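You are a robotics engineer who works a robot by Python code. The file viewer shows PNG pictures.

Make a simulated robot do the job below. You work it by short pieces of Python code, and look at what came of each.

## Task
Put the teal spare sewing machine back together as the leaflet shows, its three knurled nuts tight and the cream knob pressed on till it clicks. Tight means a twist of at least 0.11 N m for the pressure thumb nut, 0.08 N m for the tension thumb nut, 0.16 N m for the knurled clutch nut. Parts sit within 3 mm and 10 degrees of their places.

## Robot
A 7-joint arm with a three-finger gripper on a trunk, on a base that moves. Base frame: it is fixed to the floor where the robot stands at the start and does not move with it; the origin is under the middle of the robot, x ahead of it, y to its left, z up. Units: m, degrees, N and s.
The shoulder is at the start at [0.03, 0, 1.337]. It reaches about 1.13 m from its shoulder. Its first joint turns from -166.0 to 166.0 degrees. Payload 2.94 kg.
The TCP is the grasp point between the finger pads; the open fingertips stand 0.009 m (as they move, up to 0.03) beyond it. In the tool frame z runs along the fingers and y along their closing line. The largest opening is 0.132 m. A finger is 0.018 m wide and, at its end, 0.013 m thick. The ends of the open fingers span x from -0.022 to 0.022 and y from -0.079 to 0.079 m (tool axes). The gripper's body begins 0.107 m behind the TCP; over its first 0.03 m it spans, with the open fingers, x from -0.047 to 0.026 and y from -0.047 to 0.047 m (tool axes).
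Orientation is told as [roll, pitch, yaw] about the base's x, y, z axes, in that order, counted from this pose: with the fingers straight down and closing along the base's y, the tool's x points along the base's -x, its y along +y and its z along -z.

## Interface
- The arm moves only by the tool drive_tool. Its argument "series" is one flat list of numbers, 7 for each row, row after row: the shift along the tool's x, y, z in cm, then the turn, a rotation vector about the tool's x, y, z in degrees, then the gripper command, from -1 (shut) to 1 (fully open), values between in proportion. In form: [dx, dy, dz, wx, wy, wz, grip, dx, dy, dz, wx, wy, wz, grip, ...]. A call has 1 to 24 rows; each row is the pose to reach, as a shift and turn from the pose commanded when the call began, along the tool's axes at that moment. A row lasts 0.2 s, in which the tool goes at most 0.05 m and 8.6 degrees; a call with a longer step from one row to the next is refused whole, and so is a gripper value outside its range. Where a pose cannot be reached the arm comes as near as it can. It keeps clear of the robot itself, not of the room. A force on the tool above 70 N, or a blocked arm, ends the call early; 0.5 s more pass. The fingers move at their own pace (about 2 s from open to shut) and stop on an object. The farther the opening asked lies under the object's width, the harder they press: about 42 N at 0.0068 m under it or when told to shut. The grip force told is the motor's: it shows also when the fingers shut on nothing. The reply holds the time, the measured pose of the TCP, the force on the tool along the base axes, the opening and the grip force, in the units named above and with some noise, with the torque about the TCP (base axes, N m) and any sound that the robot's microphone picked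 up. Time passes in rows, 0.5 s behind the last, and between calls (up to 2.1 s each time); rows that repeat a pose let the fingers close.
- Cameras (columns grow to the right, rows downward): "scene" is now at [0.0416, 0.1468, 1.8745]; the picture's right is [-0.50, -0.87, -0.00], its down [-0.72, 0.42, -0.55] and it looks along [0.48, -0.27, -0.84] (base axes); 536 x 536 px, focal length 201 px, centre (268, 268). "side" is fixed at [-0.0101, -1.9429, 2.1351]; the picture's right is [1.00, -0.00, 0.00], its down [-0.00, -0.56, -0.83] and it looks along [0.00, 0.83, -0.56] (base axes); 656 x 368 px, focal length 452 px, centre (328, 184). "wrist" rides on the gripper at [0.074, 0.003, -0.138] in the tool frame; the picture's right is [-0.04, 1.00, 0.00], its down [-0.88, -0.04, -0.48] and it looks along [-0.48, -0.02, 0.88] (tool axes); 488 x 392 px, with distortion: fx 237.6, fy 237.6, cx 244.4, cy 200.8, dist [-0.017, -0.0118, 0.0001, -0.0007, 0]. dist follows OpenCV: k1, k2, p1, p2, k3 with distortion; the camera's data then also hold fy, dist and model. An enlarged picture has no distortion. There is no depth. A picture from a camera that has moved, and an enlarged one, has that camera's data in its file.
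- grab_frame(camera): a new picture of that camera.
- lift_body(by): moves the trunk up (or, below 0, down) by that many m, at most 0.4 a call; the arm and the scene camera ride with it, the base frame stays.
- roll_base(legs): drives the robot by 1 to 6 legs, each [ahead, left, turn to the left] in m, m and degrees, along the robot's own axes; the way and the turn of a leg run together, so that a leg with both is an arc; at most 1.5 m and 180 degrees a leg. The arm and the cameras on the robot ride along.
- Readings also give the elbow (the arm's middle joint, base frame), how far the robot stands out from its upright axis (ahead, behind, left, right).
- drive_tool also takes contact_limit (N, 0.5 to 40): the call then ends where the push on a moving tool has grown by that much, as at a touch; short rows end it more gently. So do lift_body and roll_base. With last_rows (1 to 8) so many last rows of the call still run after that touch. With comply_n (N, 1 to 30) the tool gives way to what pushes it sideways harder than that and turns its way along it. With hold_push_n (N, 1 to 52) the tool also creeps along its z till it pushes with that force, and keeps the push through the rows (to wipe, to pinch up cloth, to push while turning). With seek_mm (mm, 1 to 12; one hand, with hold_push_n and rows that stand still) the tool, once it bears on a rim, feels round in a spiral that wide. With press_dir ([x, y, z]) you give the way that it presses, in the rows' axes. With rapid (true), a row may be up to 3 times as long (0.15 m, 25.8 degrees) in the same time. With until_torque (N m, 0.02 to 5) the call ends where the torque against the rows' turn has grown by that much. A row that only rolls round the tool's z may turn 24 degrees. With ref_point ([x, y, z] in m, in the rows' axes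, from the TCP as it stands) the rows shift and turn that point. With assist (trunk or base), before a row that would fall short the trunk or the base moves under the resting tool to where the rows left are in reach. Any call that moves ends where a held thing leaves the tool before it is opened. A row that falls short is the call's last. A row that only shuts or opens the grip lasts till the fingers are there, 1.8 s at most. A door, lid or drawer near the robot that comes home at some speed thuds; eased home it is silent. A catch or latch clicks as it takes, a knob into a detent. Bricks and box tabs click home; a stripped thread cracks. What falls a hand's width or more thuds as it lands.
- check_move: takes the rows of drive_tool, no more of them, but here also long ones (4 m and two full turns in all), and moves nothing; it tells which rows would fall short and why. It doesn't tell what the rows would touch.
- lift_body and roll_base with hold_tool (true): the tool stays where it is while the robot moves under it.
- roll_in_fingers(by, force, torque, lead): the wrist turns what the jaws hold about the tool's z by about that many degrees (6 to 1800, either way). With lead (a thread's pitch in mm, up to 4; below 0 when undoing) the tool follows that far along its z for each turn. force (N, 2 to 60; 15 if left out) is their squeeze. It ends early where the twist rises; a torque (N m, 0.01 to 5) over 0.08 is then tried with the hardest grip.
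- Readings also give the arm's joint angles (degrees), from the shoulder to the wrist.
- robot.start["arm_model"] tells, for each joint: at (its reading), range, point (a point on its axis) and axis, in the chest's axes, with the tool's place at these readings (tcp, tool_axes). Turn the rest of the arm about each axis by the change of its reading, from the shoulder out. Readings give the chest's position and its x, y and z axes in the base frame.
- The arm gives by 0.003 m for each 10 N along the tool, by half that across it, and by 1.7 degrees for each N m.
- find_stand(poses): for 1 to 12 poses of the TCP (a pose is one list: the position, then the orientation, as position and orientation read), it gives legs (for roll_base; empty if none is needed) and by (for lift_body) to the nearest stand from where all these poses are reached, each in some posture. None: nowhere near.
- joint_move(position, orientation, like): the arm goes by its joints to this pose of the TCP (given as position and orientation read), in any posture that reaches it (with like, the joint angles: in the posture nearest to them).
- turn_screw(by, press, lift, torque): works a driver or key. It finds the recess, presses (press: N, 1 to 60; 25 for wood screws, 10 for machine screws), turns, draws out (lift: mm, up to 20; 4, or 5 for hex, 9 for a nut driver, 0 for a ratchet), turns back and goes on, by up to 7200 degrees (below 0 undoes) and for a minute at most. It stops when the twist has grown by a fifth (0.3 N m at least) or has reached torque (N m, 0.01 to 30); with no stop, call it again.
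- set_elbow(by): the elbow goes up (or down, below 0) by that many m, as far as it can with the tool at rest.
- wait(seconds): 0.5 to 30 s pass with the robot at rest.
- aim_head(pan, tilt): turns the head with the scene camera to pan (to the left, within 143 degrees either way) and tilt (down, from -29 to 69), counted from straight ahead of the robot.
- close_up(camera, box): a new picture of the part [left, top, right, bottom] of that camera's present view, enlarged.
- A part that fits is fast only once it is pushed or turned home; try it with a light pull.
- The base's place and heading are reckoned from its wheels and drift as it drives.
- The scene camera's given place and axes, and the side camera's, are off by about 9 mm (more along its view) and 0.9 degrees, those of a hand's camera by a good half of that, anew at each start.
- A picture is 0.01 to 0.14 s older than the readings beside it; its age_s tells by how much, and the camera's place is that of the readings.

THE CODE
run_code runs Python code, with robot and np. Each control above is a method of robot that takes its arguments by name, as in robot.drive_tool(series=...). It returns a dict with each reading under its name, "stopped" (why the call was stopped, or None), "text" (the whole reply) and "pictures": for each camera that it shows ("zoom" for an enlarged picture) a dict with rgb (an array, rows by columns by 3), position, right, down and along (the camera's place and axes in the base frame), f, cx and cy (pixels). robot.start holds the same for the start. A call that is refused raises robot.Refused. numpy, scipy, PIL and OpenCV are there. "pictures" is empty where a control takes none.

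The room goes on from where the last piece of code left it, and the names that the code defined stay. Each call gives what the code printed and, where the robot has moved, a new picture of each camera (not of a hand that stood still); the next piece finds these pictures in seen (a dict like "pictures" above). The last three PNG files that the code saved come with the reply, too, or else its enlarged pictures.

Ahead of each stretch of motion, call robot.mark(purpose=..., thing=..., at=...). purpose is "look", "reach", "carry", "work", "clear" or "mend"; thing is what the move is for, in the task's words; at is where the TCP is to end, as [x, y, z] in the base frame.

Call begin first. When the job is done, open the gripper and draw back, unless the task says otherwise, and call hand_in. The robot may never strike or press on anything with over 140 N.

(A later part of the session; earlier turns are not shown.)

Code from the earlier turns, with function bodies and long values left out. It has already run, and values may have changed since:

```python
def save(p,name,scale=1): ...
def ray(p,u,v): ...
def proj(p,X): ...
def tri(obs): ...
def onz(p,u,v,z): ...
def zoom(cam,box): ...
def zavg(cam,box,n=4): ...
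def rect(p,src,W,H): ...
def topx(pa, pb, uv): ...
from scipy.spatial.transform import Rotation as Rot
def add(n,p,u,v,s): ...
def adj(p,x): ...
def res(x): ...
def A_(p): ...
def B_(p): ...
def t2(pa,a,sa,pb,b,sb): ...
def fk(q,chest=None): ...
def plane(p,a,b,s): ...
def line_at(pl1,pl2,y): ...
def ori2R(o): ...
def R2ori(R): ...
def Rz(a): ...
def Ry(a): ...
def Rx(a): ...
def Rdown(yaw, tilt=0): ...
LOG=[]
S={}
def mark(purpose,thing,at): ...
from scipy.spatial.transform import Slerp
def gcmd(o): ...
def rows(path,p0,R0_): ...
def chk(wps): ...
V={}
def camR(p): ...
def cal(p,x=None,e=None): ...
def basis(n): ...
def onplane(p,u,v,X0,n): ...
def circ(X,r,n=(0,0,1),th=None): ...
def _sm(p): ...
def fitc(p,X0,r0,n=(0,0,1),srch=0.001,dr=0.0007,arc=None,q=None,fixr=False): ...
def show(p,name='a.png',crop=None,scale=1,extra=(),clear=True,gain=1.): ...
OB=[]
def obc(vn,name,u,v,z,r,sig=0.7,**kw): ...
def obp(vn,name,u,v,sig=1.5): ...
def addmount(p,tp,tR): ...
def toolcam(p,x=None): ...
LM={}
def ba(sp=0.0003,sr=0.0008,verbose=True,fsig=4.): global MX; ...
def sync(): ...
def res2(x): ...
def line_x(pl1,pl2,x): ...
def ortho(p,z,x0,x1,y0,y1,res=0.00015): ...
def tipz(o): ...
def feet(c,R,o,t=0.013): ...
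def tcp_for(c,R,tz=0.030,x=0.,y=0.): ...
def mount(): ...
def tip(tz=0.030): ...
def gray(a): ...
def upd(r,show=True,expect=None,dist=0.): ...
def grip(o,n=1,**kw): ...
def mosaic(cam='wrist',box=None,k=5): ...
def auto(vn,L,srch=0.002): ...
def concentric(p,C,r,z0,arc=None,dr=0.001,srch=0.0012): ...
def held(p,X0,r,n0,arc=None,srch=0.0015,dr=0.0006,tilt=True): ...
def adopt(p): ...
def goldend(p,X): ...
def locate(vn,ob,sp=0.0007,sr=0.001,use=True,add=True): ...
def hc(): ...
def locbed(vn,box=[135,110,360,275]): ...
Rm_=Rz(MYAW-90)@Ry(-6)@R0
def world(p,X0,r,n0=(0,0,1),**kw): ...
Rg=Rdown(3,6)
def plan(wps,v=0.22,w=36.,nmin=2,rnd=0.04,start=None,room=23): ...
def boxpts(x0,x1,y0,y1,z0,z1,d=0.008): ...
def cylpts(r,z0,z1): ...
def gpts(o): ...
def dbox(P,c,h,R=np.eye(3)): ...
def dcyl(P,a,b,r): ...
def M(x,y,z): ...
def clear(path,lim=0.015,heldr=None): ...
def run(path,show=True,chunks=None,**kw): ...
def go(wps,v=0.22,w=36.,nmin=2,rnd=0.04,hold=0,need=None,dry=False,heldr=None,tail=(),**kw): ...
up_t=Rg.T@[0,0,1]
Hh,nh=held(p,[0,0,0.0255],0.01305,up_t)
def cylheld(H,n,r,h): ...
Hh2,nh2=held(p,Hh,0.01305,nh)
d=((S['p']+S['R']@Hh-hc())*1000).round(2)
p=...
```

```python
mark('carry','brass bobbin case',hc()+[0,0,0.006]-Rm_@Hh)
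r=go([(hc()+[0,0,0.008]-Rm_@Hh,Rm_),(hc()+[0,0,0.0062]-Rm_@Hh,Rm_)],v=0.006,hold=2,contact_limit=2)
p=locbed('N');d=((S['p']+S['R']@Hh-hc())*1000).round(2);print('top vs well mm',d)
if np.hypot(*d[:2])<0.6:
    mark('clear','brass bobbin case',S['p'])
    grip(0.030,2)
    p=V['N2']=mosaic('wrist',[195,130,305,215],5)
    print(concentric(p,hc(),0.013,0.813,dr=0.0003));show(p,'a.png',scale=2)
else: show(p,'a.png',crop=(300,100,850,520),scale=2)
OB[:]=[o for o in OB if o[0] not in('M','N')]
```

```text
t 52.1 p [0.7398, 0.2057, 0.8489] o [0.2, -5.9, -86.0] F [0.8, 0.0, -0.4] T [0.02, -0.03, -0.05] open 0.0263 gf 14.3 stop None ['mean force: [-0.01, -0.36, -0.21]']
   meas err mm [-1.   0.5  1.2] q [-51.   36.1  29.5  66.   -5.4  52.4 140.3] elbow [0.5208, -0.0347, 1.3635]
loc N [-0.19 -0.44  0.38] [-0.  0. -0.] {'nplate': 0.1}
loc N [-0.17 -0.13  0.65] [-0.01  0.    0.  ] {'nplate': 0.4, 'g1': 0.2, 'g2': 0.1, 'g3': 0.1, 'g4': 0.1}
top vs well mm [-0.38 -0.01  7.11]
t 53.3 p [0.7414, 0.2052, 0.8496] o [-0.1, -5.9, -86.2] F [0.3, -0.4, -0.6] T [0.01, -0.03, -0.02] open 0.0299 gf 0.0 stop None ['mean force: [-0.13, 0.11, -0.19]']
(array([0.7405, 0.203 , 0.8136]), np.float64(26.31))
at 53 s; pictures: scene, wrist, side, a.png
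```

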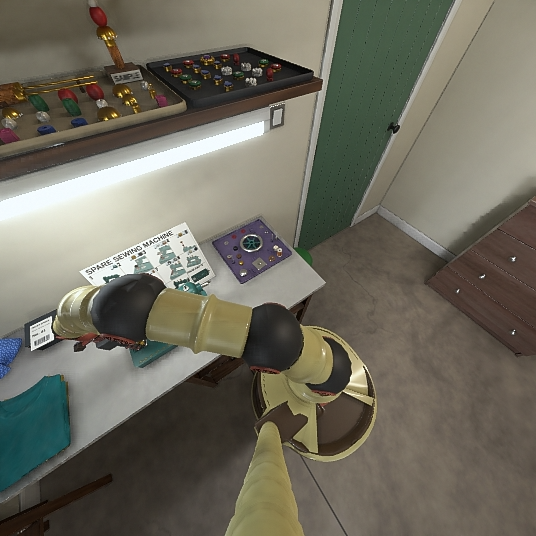

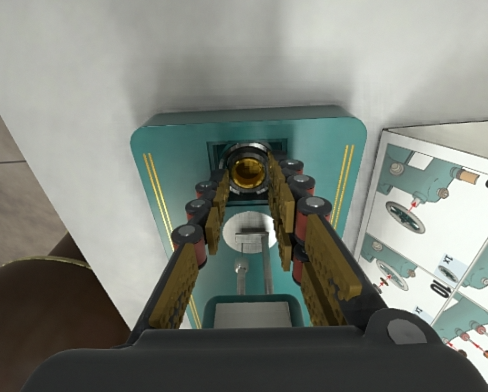

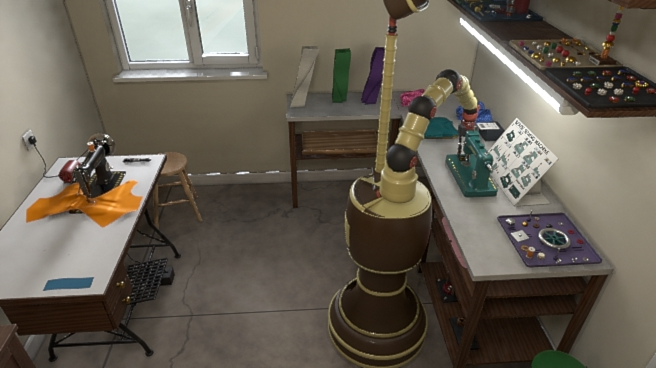

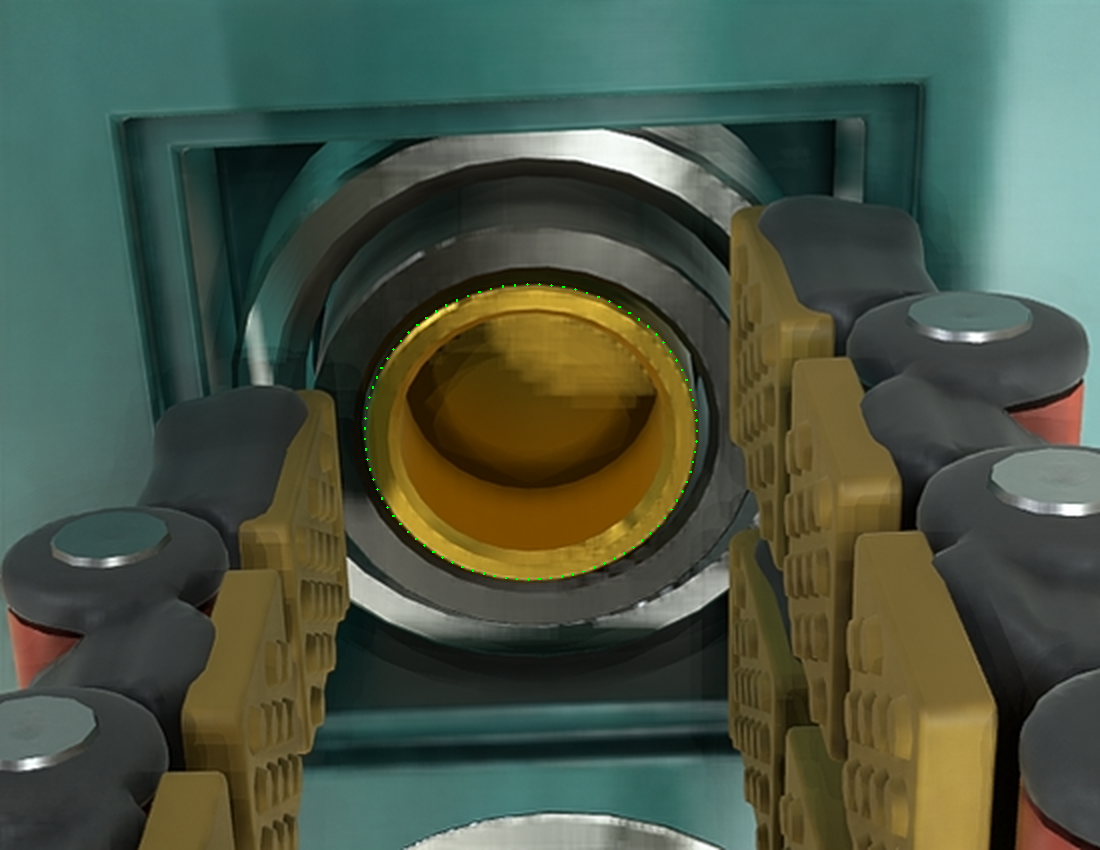

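```python
def plan(wps,v=0.22,w=36.,nmin=2,rnd=0.04,start=None,room=23):
    v=min(v,0.245);w=min(w,42)
    Ps=[S['p'] if start is None else start[0]];Rs=[S['R'] if start is None else start[1]];Gs=[S['g']]
    for wp in wps:
        Ps.append(np.array(wp[0],float));Rs.append(Rs[-1] if len(wp)<2 or wp[1] is None else wp[1]);Gs.append(Gs[-1] if len(wp)<3 or wp[2] is None else wp[2])
    Ps=np.array(Ps);RR=Rot.from_matrix(np.array(Rs))
    seg=np.maximum(np.linalg.norm(np.diff(Ps,axis=0),axis=1)/v,np.degrees((RR[:-1].inv()*RR[1:]).magnitude())/w)+1e-4
    T=np.r_[0,np.cumsum(seg)];sl=Slerp(T,RR)
    def lin(t): return np.array([np.interp(t,T,Ps[:,k]) for k in range(3)])
    def pos(t):
        for i in range(1,len(T)-1):
            h=min(0.45*seg[i-1],0.45*seg[i],rnd/v)
            if abs(t-T[i])<h:
                u=(t-T[i]+h)/(2*h);return (1-u)**2*lin(T[i]-h)+2*u*(1-u)*Ps[i]+u*u*lin(T[i]+h)
        return lin(t)
    ta0=0.6 if v>0.1 else 0.3;td0=1.3 if v>0.1 else (0.6 if v>0.03 else 0.3)
    parts=int(np.ceil(T[-1]/(room*0.2-ta0/2-2*td0/3-0.01)));L=T[-1]/parts;out=[];plan.ns=[]
    for j in range(parts):
        ta=ta0;td=td0 if j==parts-1 else 0.7;k_=min(1,L/(ta/2+td/3));vp=np.sqrt(k_);ta*=vp;td*=vp
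        TT=L/vp+ta/2+2*td/3;n=max(nmin,int(np.ceil(TT/0.2)));plan.ns.append(n)
        for k in range(1,n+1):
            t=TT*k/n
            s=j*L+(vp*t*t/(2*ta) if t<ta else (L-vp*td/3*((TT-t)/td)**3 if t>TT-td else vp*(t-ta/2)))
            s=min(max(s,0),T[-1]);i=max(min(np.searchsorted(T,s,side='left'),len(T)-1),1)
            out.append((pos(s),sl(s).as_matrix(),Gs[i]))
    return out
def go(wps,v=0.22,w=36.,nmin=2,rnd=0.04,hold=0,need=None,dry=False,heldr=None,tail=(),**kw):
    path=plan(wps,v,w,nmin,rnd,room=24-hold-len(tail));e=np.r_[0,np.cumsum(plan.ns)];ch=[path[a:b] for a,b in zip(e[:-1],e[1:])]
    ex=[path[-1]]*hold+[(path[-1][0],path[-1][1],g) for g in tail];ch[-1]=ch[-1]+ex
    if need is not None or dry:
        d=clear(path,heldr=heldr)
        if dry:return path
        if d<need: raise RuntimeError('too close')
    return run(path+ex,chunks=ch,**kw)
Rg=Rdown(4,6);cg=LM['bobbin']
mark('reach','bobbin',tcp_for(cg-[0,0,0.0045],Rg))
go([([0.739,0.222,0.885],Rm_),([0.615,0.235,0.95],Rm_,0.026),([0.61,-0.2,0.96],Rdown(-45,6)),([0.80,-0.34,0.94],Rdown(-12,6)),(tcp_for(cg+[0,0,0.085],Rg),Rg),(tcp_for(cg+[0,0,0.016],Rg),Rg)],v=0.245,w=40,rnd=0.10,hold=1,need=-0.001)
V['O']=mosaic('wrist',[60,20,300,290],5);save(V['O'],'a.png')
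```

```text
clearance {'bed': (0.0022, 0), 'head': (0.0078, 0)} rows 34
t 56.7 p [0.6119, -0.1319, 0.9585] o [0.0, -5.9, -51.6] F [-0.6, -0.2, 0.3] T [0.01, 0.04, 0.04] open 0.026 gf 0.0 stop None []
t 60.6 p [0.9675, -0.2966, 0.8379] o [0.4, -5.6, 3.8] F [0.5, 0.5, 0.5] T [-0.04, 0.03, 0.01] open 0.026 gf 0.0 stop None []
   meas err mm [-1.9 -1.2 -1.7] q [-0.8 30.4 31.7 76.   0.9 35.9 -3.8] elbow [0.6273, -0.3038, 1.3899]
at 61 s; pictures: scene, wrist, side, a.png
```

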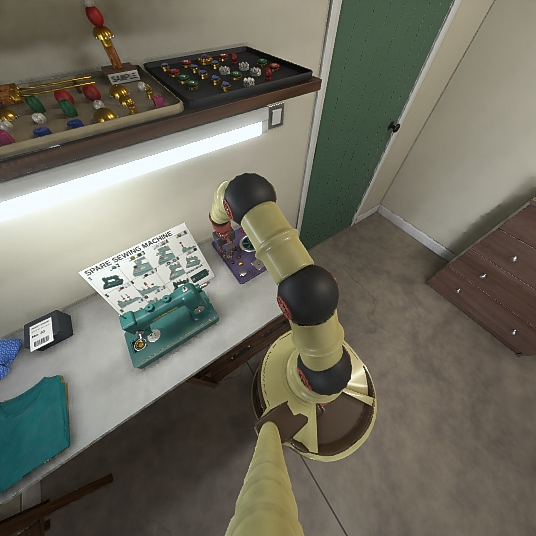

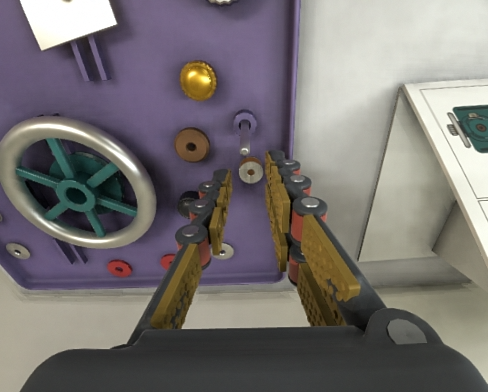

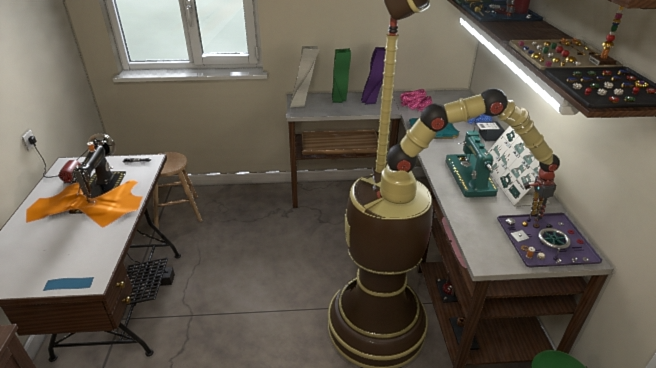

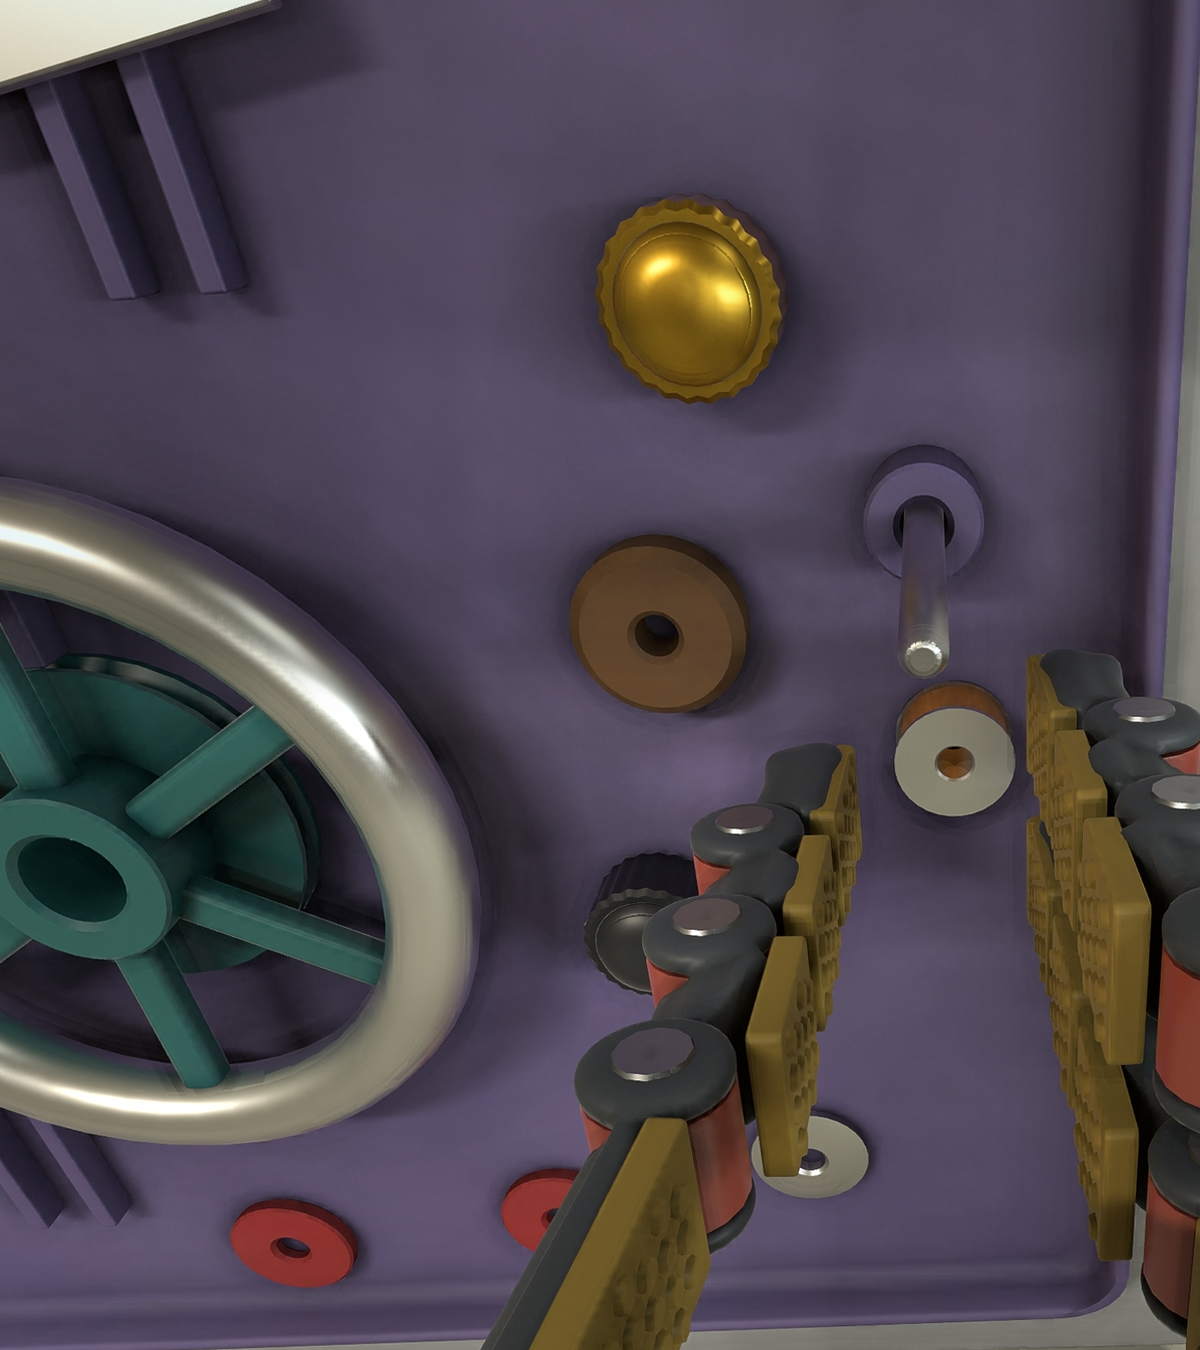

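```python
RAD={'tyre':.00345,'bobbin':.0101,'red1':.0139,'red2':.0139,'hold1':.0088,'hold2':.0088,'discA':.0129,'discB':.0129,'wheel':.00835,'washer':.0084,'spool':.0126}
def loctray(vn,L,srch=0.0025,**kw):
    p=V[vn];ob=[]
    for n in L:
        X,rr,uv=fitc(p,LM[n],RAD[n],srch=srch,dr=0.0003);ob.append((n,uv))
    locate(vn,ob,**kw)
loctray('O',['tyre','bobbin','red1','hold1','wheel','discB'])
obc('O','pnut',686,304,0.795,0.0095,dr=0.0006);obc('B','pnut',670,403,0.795,0.0095,dr=0.0006);obc('A','pnut',1334,629,0.795,0.0095,dr=0.0006)
show(V['O'],'b.png',crop=(540,170,1100,860),scale=1.6)
cg=LM['bobbin']-[0,0,0.0043]
r=go([(tcp_for(cg,Rg,x=0.0003),Rg)],v=0.03,hold=1,contact_limit=3)
if not r['stopped']: grip(0.0168,2)
p=V['P']=mosaic('wrist',[205,140,290,210],6)
up_t=Rg.T@[0,0,1];Hh,nh=held(p,[0,0,0.0255],0.0101,up_t);print(Hh*1000,np.degrees(nh-up_t),'by world',S['R'].T@(LM['bobbin']-S['p'])*1000);show(p,'a.png',scale=2)
```

```text
loc O [-0.44 -0.9   0.53] [-0.1  -0.02 -0.01] {'tyre': 0.6, 'bobbin': 1.1, 'red1': 0.4, 'hold1': 1.3, 'wheel': 0.9, 'discB': 0.1}
O pnut [ 0.9054 -0.333   0.795 ] 19.83 [687.2 306.7]
B pnut [ 0.9052 -0.3331  0.795 ] 19.84 [668.5 403.5]
A pnut [ 0.9056 -0.3327  0.795 ] 19.9 [1333.1  631.1]
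t 62.1 p [0.9713, -0.2939, 0.8189] o [-0.2, -6.1, 3.7] F [0.9, 0.0, 0.3] T [-0.01, 0.01, -0.01] open 0.026 gf 0.1 stop None []
   meas err mm [ 0.8  1.6 -0.3] q [-1.2 32.  32.2 75.2  0.3 34.1 -3. ] elbow [0.6365, -0.2986, 1.3789]
t 63.2 p [0.971, -0.2919, 0.8206] o [-0.3, -5.9, 4.0] F [-0.1, -0.7, 0.1] T [0.02, 0.02, 0.0] open 0.0196 gf 10.3 stop None ['mean force: [0.11, -0.22, -0.03]']
[ 0.2035  0.12   25.609 ] [-0.0284 -0.6098  0.0063] by world [ 0.2852 -1.0319 25.7035]
at 63 s; pictures: scene, wrist, side, b.png, a.png
```

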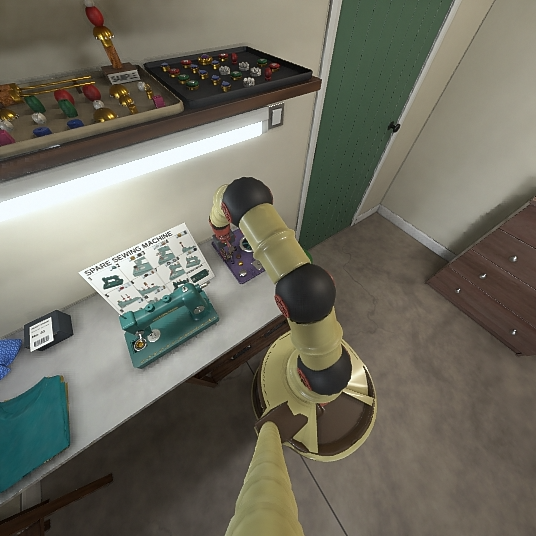

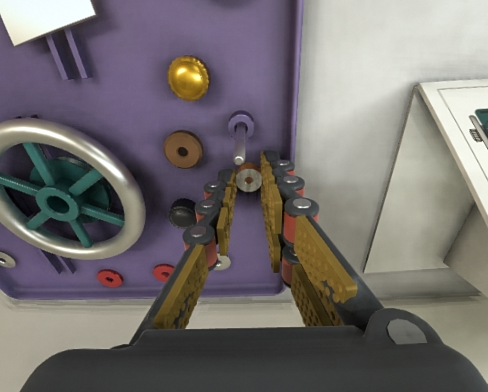

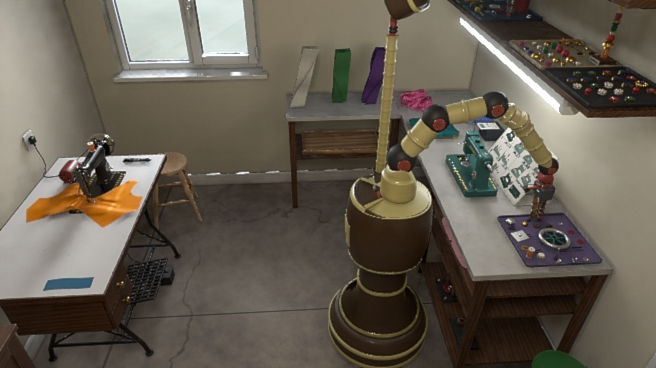

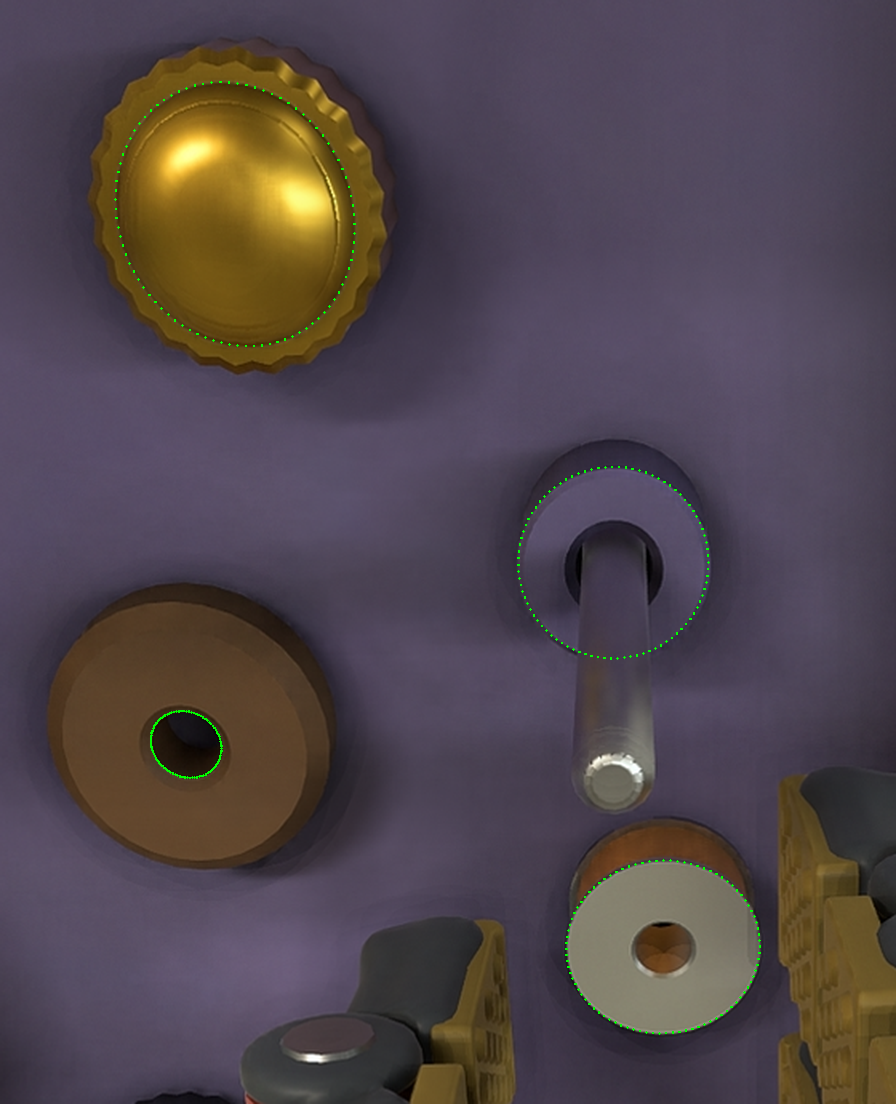

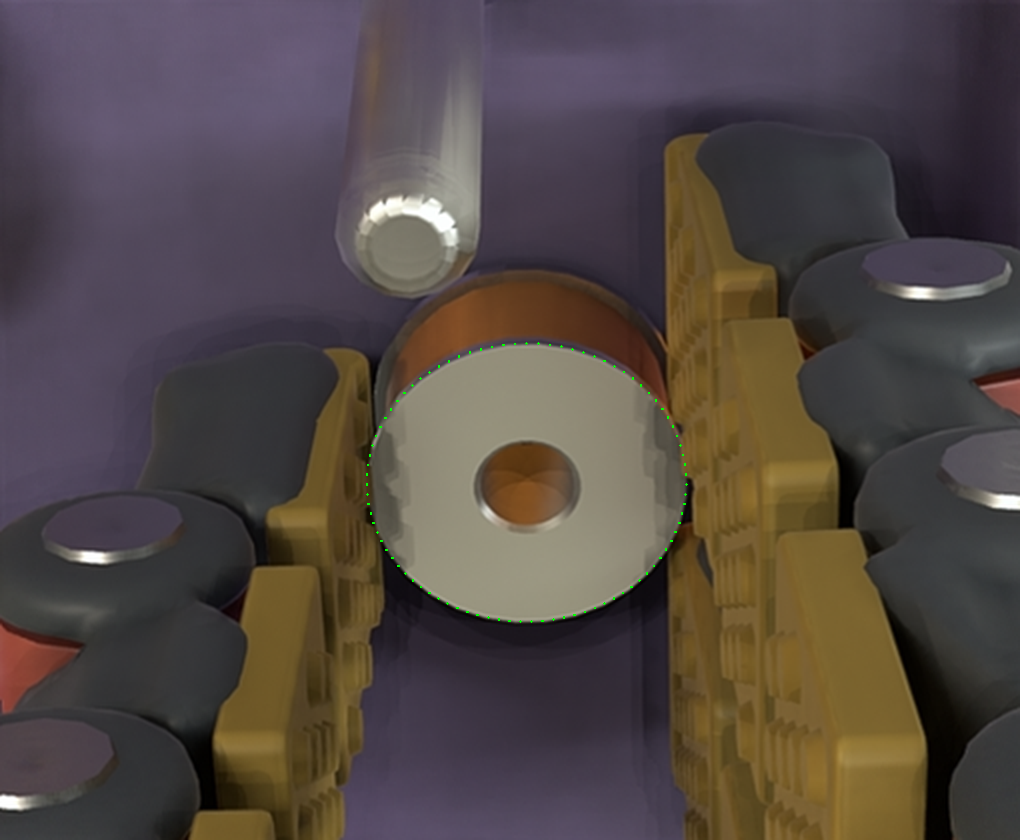

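```python
mark('carry','bobbin',hc()+[0,0,0.003]-Rm_@Hh)
TG=hc()+[0,0,0.014]-Rm_@Hh
go([(S['p']+[0.002,0,0.085],Rg),([0.80,-0.34,0.94],Rdown(-20,6)),([0.61,-0.2,0.96],Rdown(-50,6)),([0.615,0.225,0.95],Rm_),([0.738,0.225,0.885],Rm_),(TG,Rm_)],v=0.245,w=40,rnd=0.10,hold=1,need=-0.001,heldr=cylheld(Hh,nh,0.01,0.006))
p=locbed('M',[135,110,360,262]);Hh2,nh2=held(p,Hh,0.0101,nh);print(Hh2*1000,np.degrees(nh2-up_t))
print('top vs well mm',((S['p']+S['R']@Hh-hc())*1000).round(2),np.degrees((S['R']@nh)[:2]));show(p,'a.png',crop=(300,100,850,520),scale=2)
OB[:]=[o for o in OB if o[0] not in('M','N')]
```

```text
clearance {'bed': (0.0072, 33), 'head': (0.0068, 33), 'bench': (0.009, 0)} rows 34
t 66.9 p [0.6161, -0.1498, 0.9571] o [0.0, -5.9, -53.8] F [-1.2, -1.0, 0.0] T [0.04, 0.01, 0.0] open 0.0196 gf 10.5 stop None []
t 71.1 p [0.7409, 0.2043, 0.8582] o [0.1, -5.9, -85.9] F [-0.1, 0.2, -0.8] T [0.01, 0.0, 0.0] open 0.0196 gf 10.8 stop None []
   meas err mm [-0.7 -1.1  0.3] q [-51.   35.3  29.6  66.   -5.2  53.2 140.1] elbow [0.5205, -0.0372, 1.3687]
loc M [ 0.46 -0.09  0.1 ] [-0. -0.  0.] {'nplate': 0.1}
loc M [0.23 0.06 0.16] [-0.01 -0.    0.  ] {'nplate': 1.3, 'g1': 0.0, 'g2': 0.4, 'g3': 0.2, 'g4': 0.1}
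[ 0.138   0.1508 26.3656] [ 3.334   0.1539 -0.2521]
top vs well mm [-0.46 -1.05 14.44] [-0.6507 -0.0634]
at 71 s; pictures: scene, wrist, side, a.png
```

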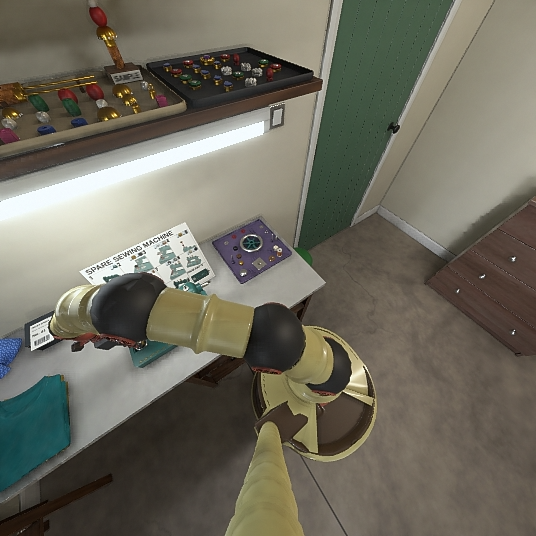

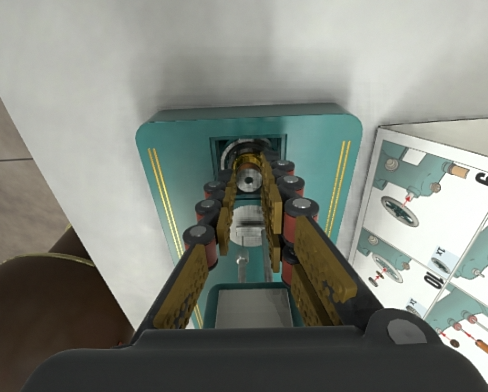

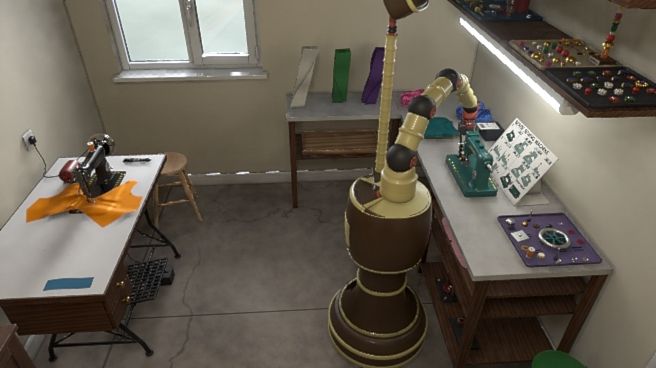

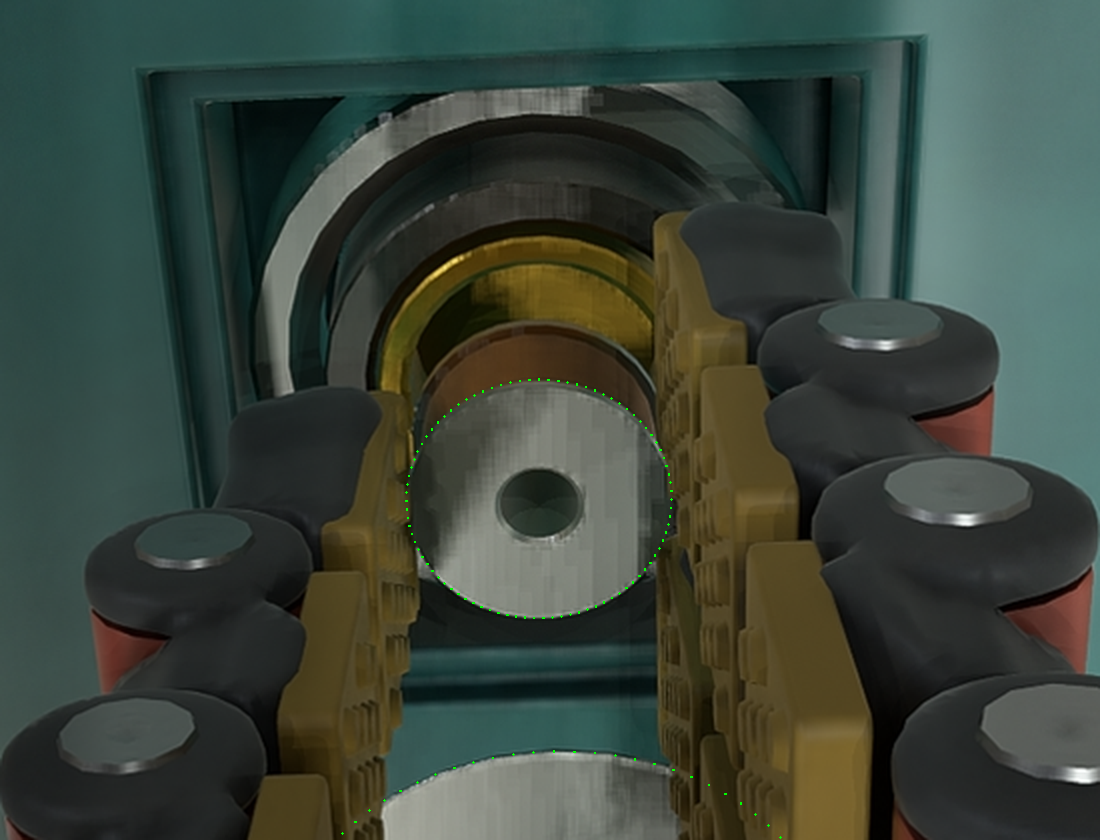

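```python
C=hc()+[-0.0003,0.0001,0]
r=go([(C+[0,-0.0002,0.009]-Rm_@Hh,Rm_),(C+[0,-0.0002,0.0036]-Rm_@Hh,Rm_)],v=0.012,hold=2,contact_limit=2)
p=locbed('N',[135,110,360,262]);d=((S['p']+S['R']@Hh-C)*1000).round(2);print('top vs cup mm',d)
if np.hypot(*d[:2])<0.7 and d[2]<4.8:
    mark('clear','bobbin',S['p'])
    grip(0.0235,2)
    p=V['N2']=mosaic('wrist',[195,130,305,215],5)
    print(concentric(p,C,0.0101,0.8125,dr=0.0003));show(p,'a.png',scale=2)
else: show(p,'a.png',crop=(300,100,850,520),scale=2)
OB[:]=[o for o in OB if o[0] not in('M','N')]
```

```text
t 73.1 p [0.7411, 0.2063, 0.8458] o [0.1, -5.9, -85.9] F [-0.3, 0.3, 0.2] T [0.03, 0.01, 0.0] open 0.0196 gf 10.7 stop None ['mean force: [-0.01, 0.08, -0.26]']
   meas err mm [ 0.8  1.1 -1.7] q [-51.   36.4  29.7  65.4  -5.3  52.6 140.2] elbow [0.5216, -0.0343, 1.3639]
loc N [ 0.68  0.27 -0.22] [ 0. -0.  0.] {'nplate': 0.1}
loc N [0.54 0.65 0.04] [-0.02  0.02  0.08] {'nplate': 0.5, 'g1': 0.2, 'g2': 0.1, 'g3': 0.2, 'g4': 0.2}
top vs cup mm [0.77 0.73 3.18]
at 73 s; pictures: scene, wrist, side, a.png
```

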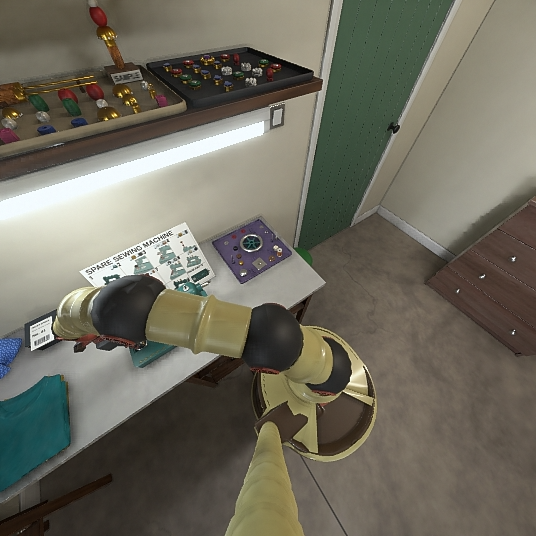

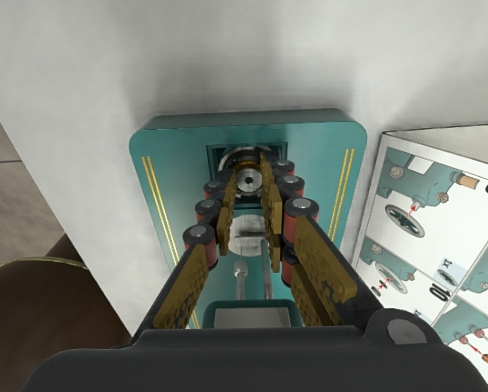

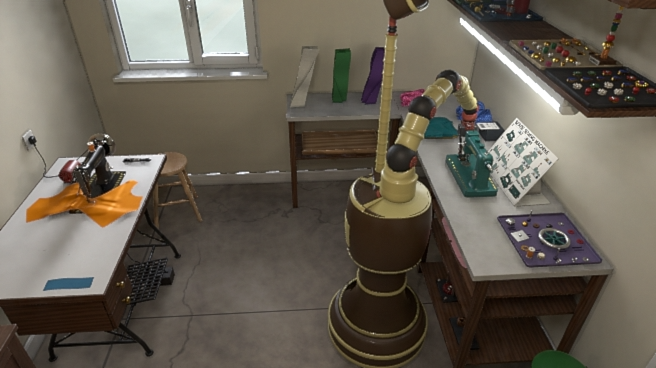

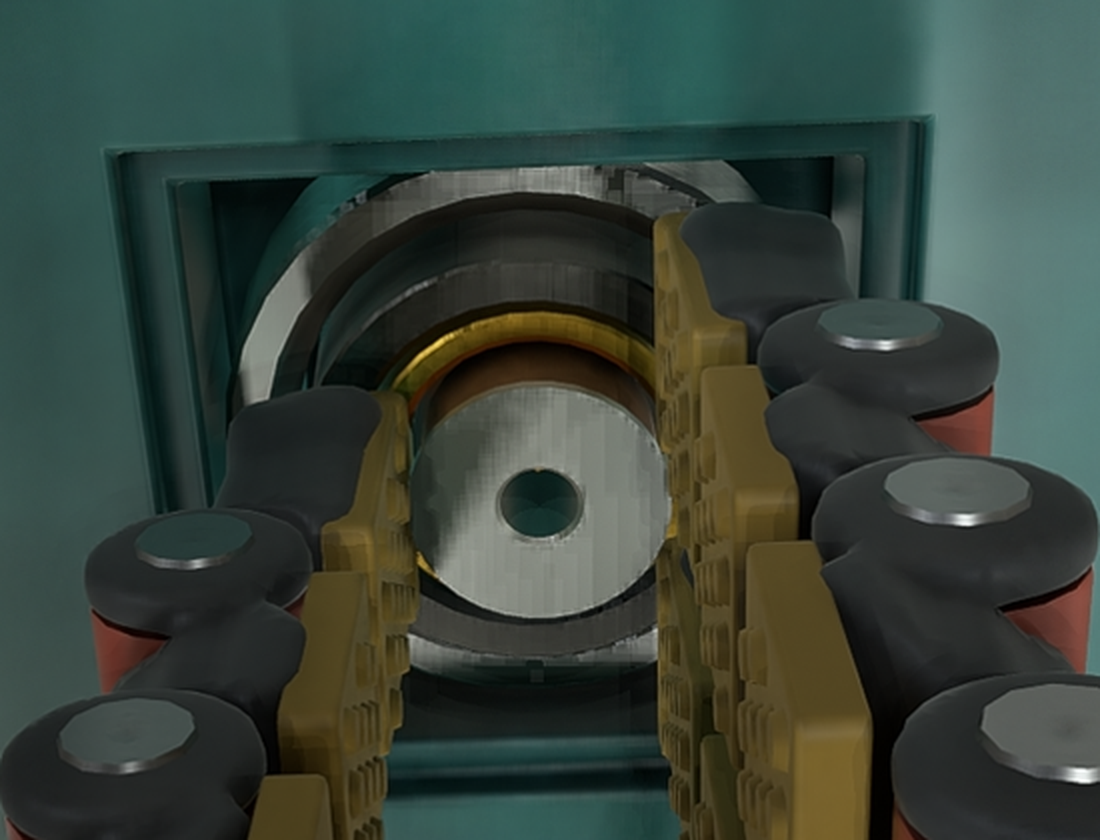

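```python
mark('clear','bobbin',S['p'])
grip(0.0235,2)
p=V['N2']=mosaic('wrist',[195,130,305,215],5)
print(concentric(p,C,0.0101,0.8125,dr=0.0003));show(p,'a.png',scale=2)
s=ba(sp=0.0007,sr=0.0012,verbose=False)
PC=np.array([LM['pc%d'%i] for i in(1,2,3,4)]);print(PC,PC.mean(0),np.linalg.norm(PC-np.roll(PC,1,0),axis=1))
e1=(PC[0]-PC[1]+PC[3]-PC[2]);e1/=np.linalg.norm(e1);e2=(PC[3]-PC[0]+PC[2]-PC[1]);e2/=np.linalg.norm(e2);pn=np.cross(e1,e2);print(e1,e2,pn,np.degrees(np.arccos(pn[2])),np.degrees(np.arctan2(e1[1],e1[0])))
for vn,uv in(('A',(1006,414)),('B',(230,629))):
    q=cal(V[vn]);X,rr,uv=fitc(V[vn],onplane(q,*uv,PC.mean(0)+pn*0.008,pn),0.005,n=pn,dr=0.0008);print(vn,X,rr*2,uv,(X-PC.mean(0))@np.array([e1,e2,pn]).T)
show(V['B'],'b.png',crop=(90,400,450,820),scale=2.5)
```

```text
t 74.1 p [0.7407, 0.2063, 0.8457] o [0.0, -6.0, -85.9] F [0.9, -0.1, -0.7] T [0.01, 0.03, -0.01] open 0.0236 gf 0.0 stop None ['mean force: [0.11, 0.0, -0.02]']
(array([0.7414, 0.2032, 0.8131]), np.float64(20.24))
mount mm [-1.55  2.   -1.98] +- [0.38 0.58 0.8 ] deg [-0.161 -0.51  -0.19 ] +- [0.127 0.105 0.114] cost 55.9 n 262
tips {'A': (0.1323, np.float64(0.0091)), 'B': (0.05, np.float64(0.0305)), 'C': (0.0418, np.float64(0.0304))}
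[[ 0.8872 -0.433   0.7933]
 [ 0.8343 -0.4466  0.7855]
 [ 0.8211 -0.3931  0.7857]
 [ 0.8737 -0.3797  0.7935]] [ 0.8541 -0.4131  0.7895] [0.055  0.0551 0.0551 0.0549]
[0.9592 0.245  0.1412] [-0.2435  0.9699  0.0044] [-0.1359 -0.0386  0.99  ] 8.12604216040601 14.330499111747265
A [ 0.8527 -0.4134  0.7974] 0.010615833333333333 [1006.5222  414.9954] [-0.0003  0.0001  0.008 ]
B [ 0.8521 -0.4137  0.7973] 0.01101625 [229.3597 633.4179] [-0.0009 -0.0001  0.008 ]
at 74 s; pictures: scene, wrist, side, a.png, b.png
```

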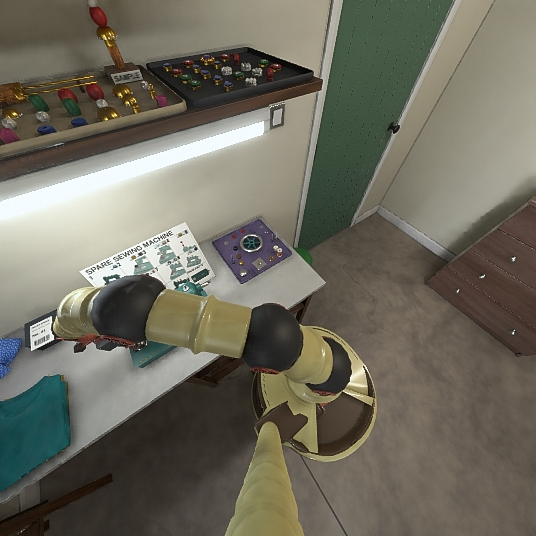

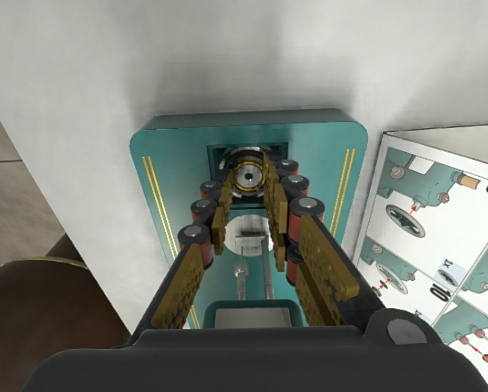

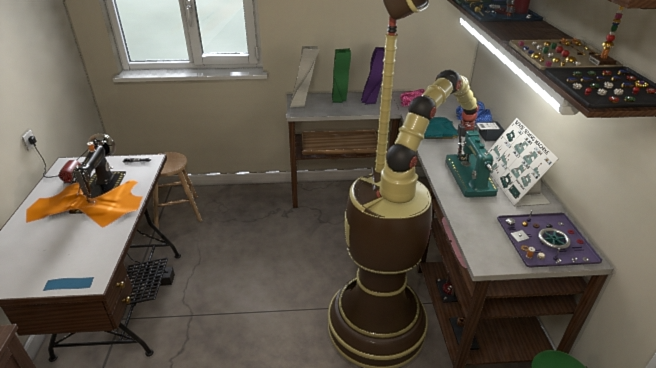

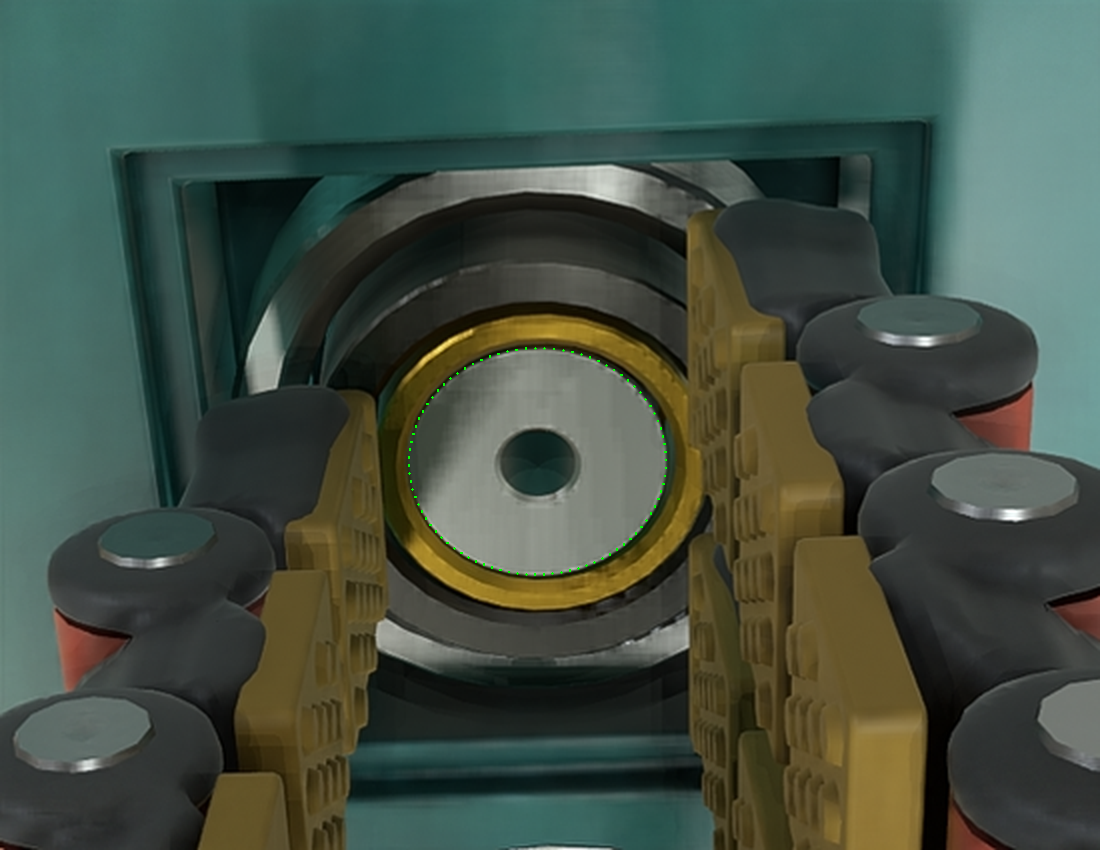

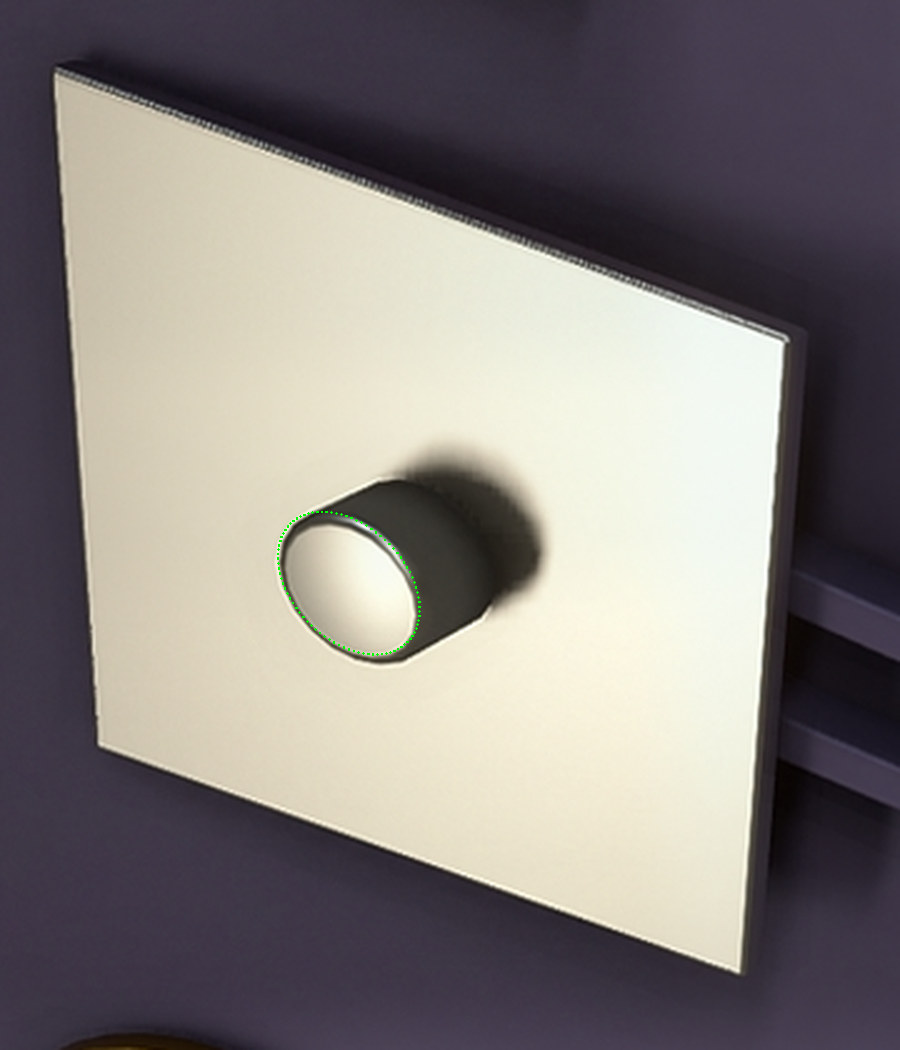

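```python
e2=np.cross(pn/np.linalg.norm(pn),e1);pn=pn/np.linalg.norm(pn);e2/=np.linalg.norm(e2)
Rg=np.stack([-e1,e2,-pn],1);print(R2ori(Rg))
PCc=PC.mean(0)
mark('reach','slide plate',tcp_for(PCc+pn*0.0015,Rg))
go([([0.739,0.222,0.885],Rm_),([0.615,0.235,0.95],Rm_,0.020),([0.61,-0.2,0.96],Rdown(-40,6)),(tcp_for(PCc+pn*0.10,Rg),Rg),(tcp_for(PCc+pn*0.022,Rg),Rg)],v=0.245,w=40,rnd=0.10,hold=1,need=-0.003)
p=V['Q']=mosaic('wrist',[110,100,400,290],5)
q=cal(p);show(p,'a.png',extra=[proj(q,X) for X in PC]+[proj(q,LM[n]) for n in('washer','wheel','tyre','pnut')])
```

```text
[ 0.2132 -8.1188 14.3305]
clearance {'bed': (-0.0004, 0), 'head': (0.0087, 0)} rows 32
t 77.6 p [0.6081, -0.097, 0.9575] o [-0.1, -5.9, -51.1] F [-0.8, -0.6, 0.2] T [0.02, 0.01, -0.02] open 0.0199 gf 0.1 stop None []
t 81.3 p [0.8433, -0.4169, 0.8407] o [0.3, -8.0, 14.3] F [-0.6, -0.4, 0.0] T [0.02, 0.0, -0.01] open 0.0199 gf 0.0 stop None []
   meas err mm [-3.  -1.5  0.2] q [ 13.2  15.1  40.   93.    9.7  24.8 -36.3] elbow [0.5598, -0.3685, 1.4384]
at 81 s; pictures: scene, wrist, side, a.png
```

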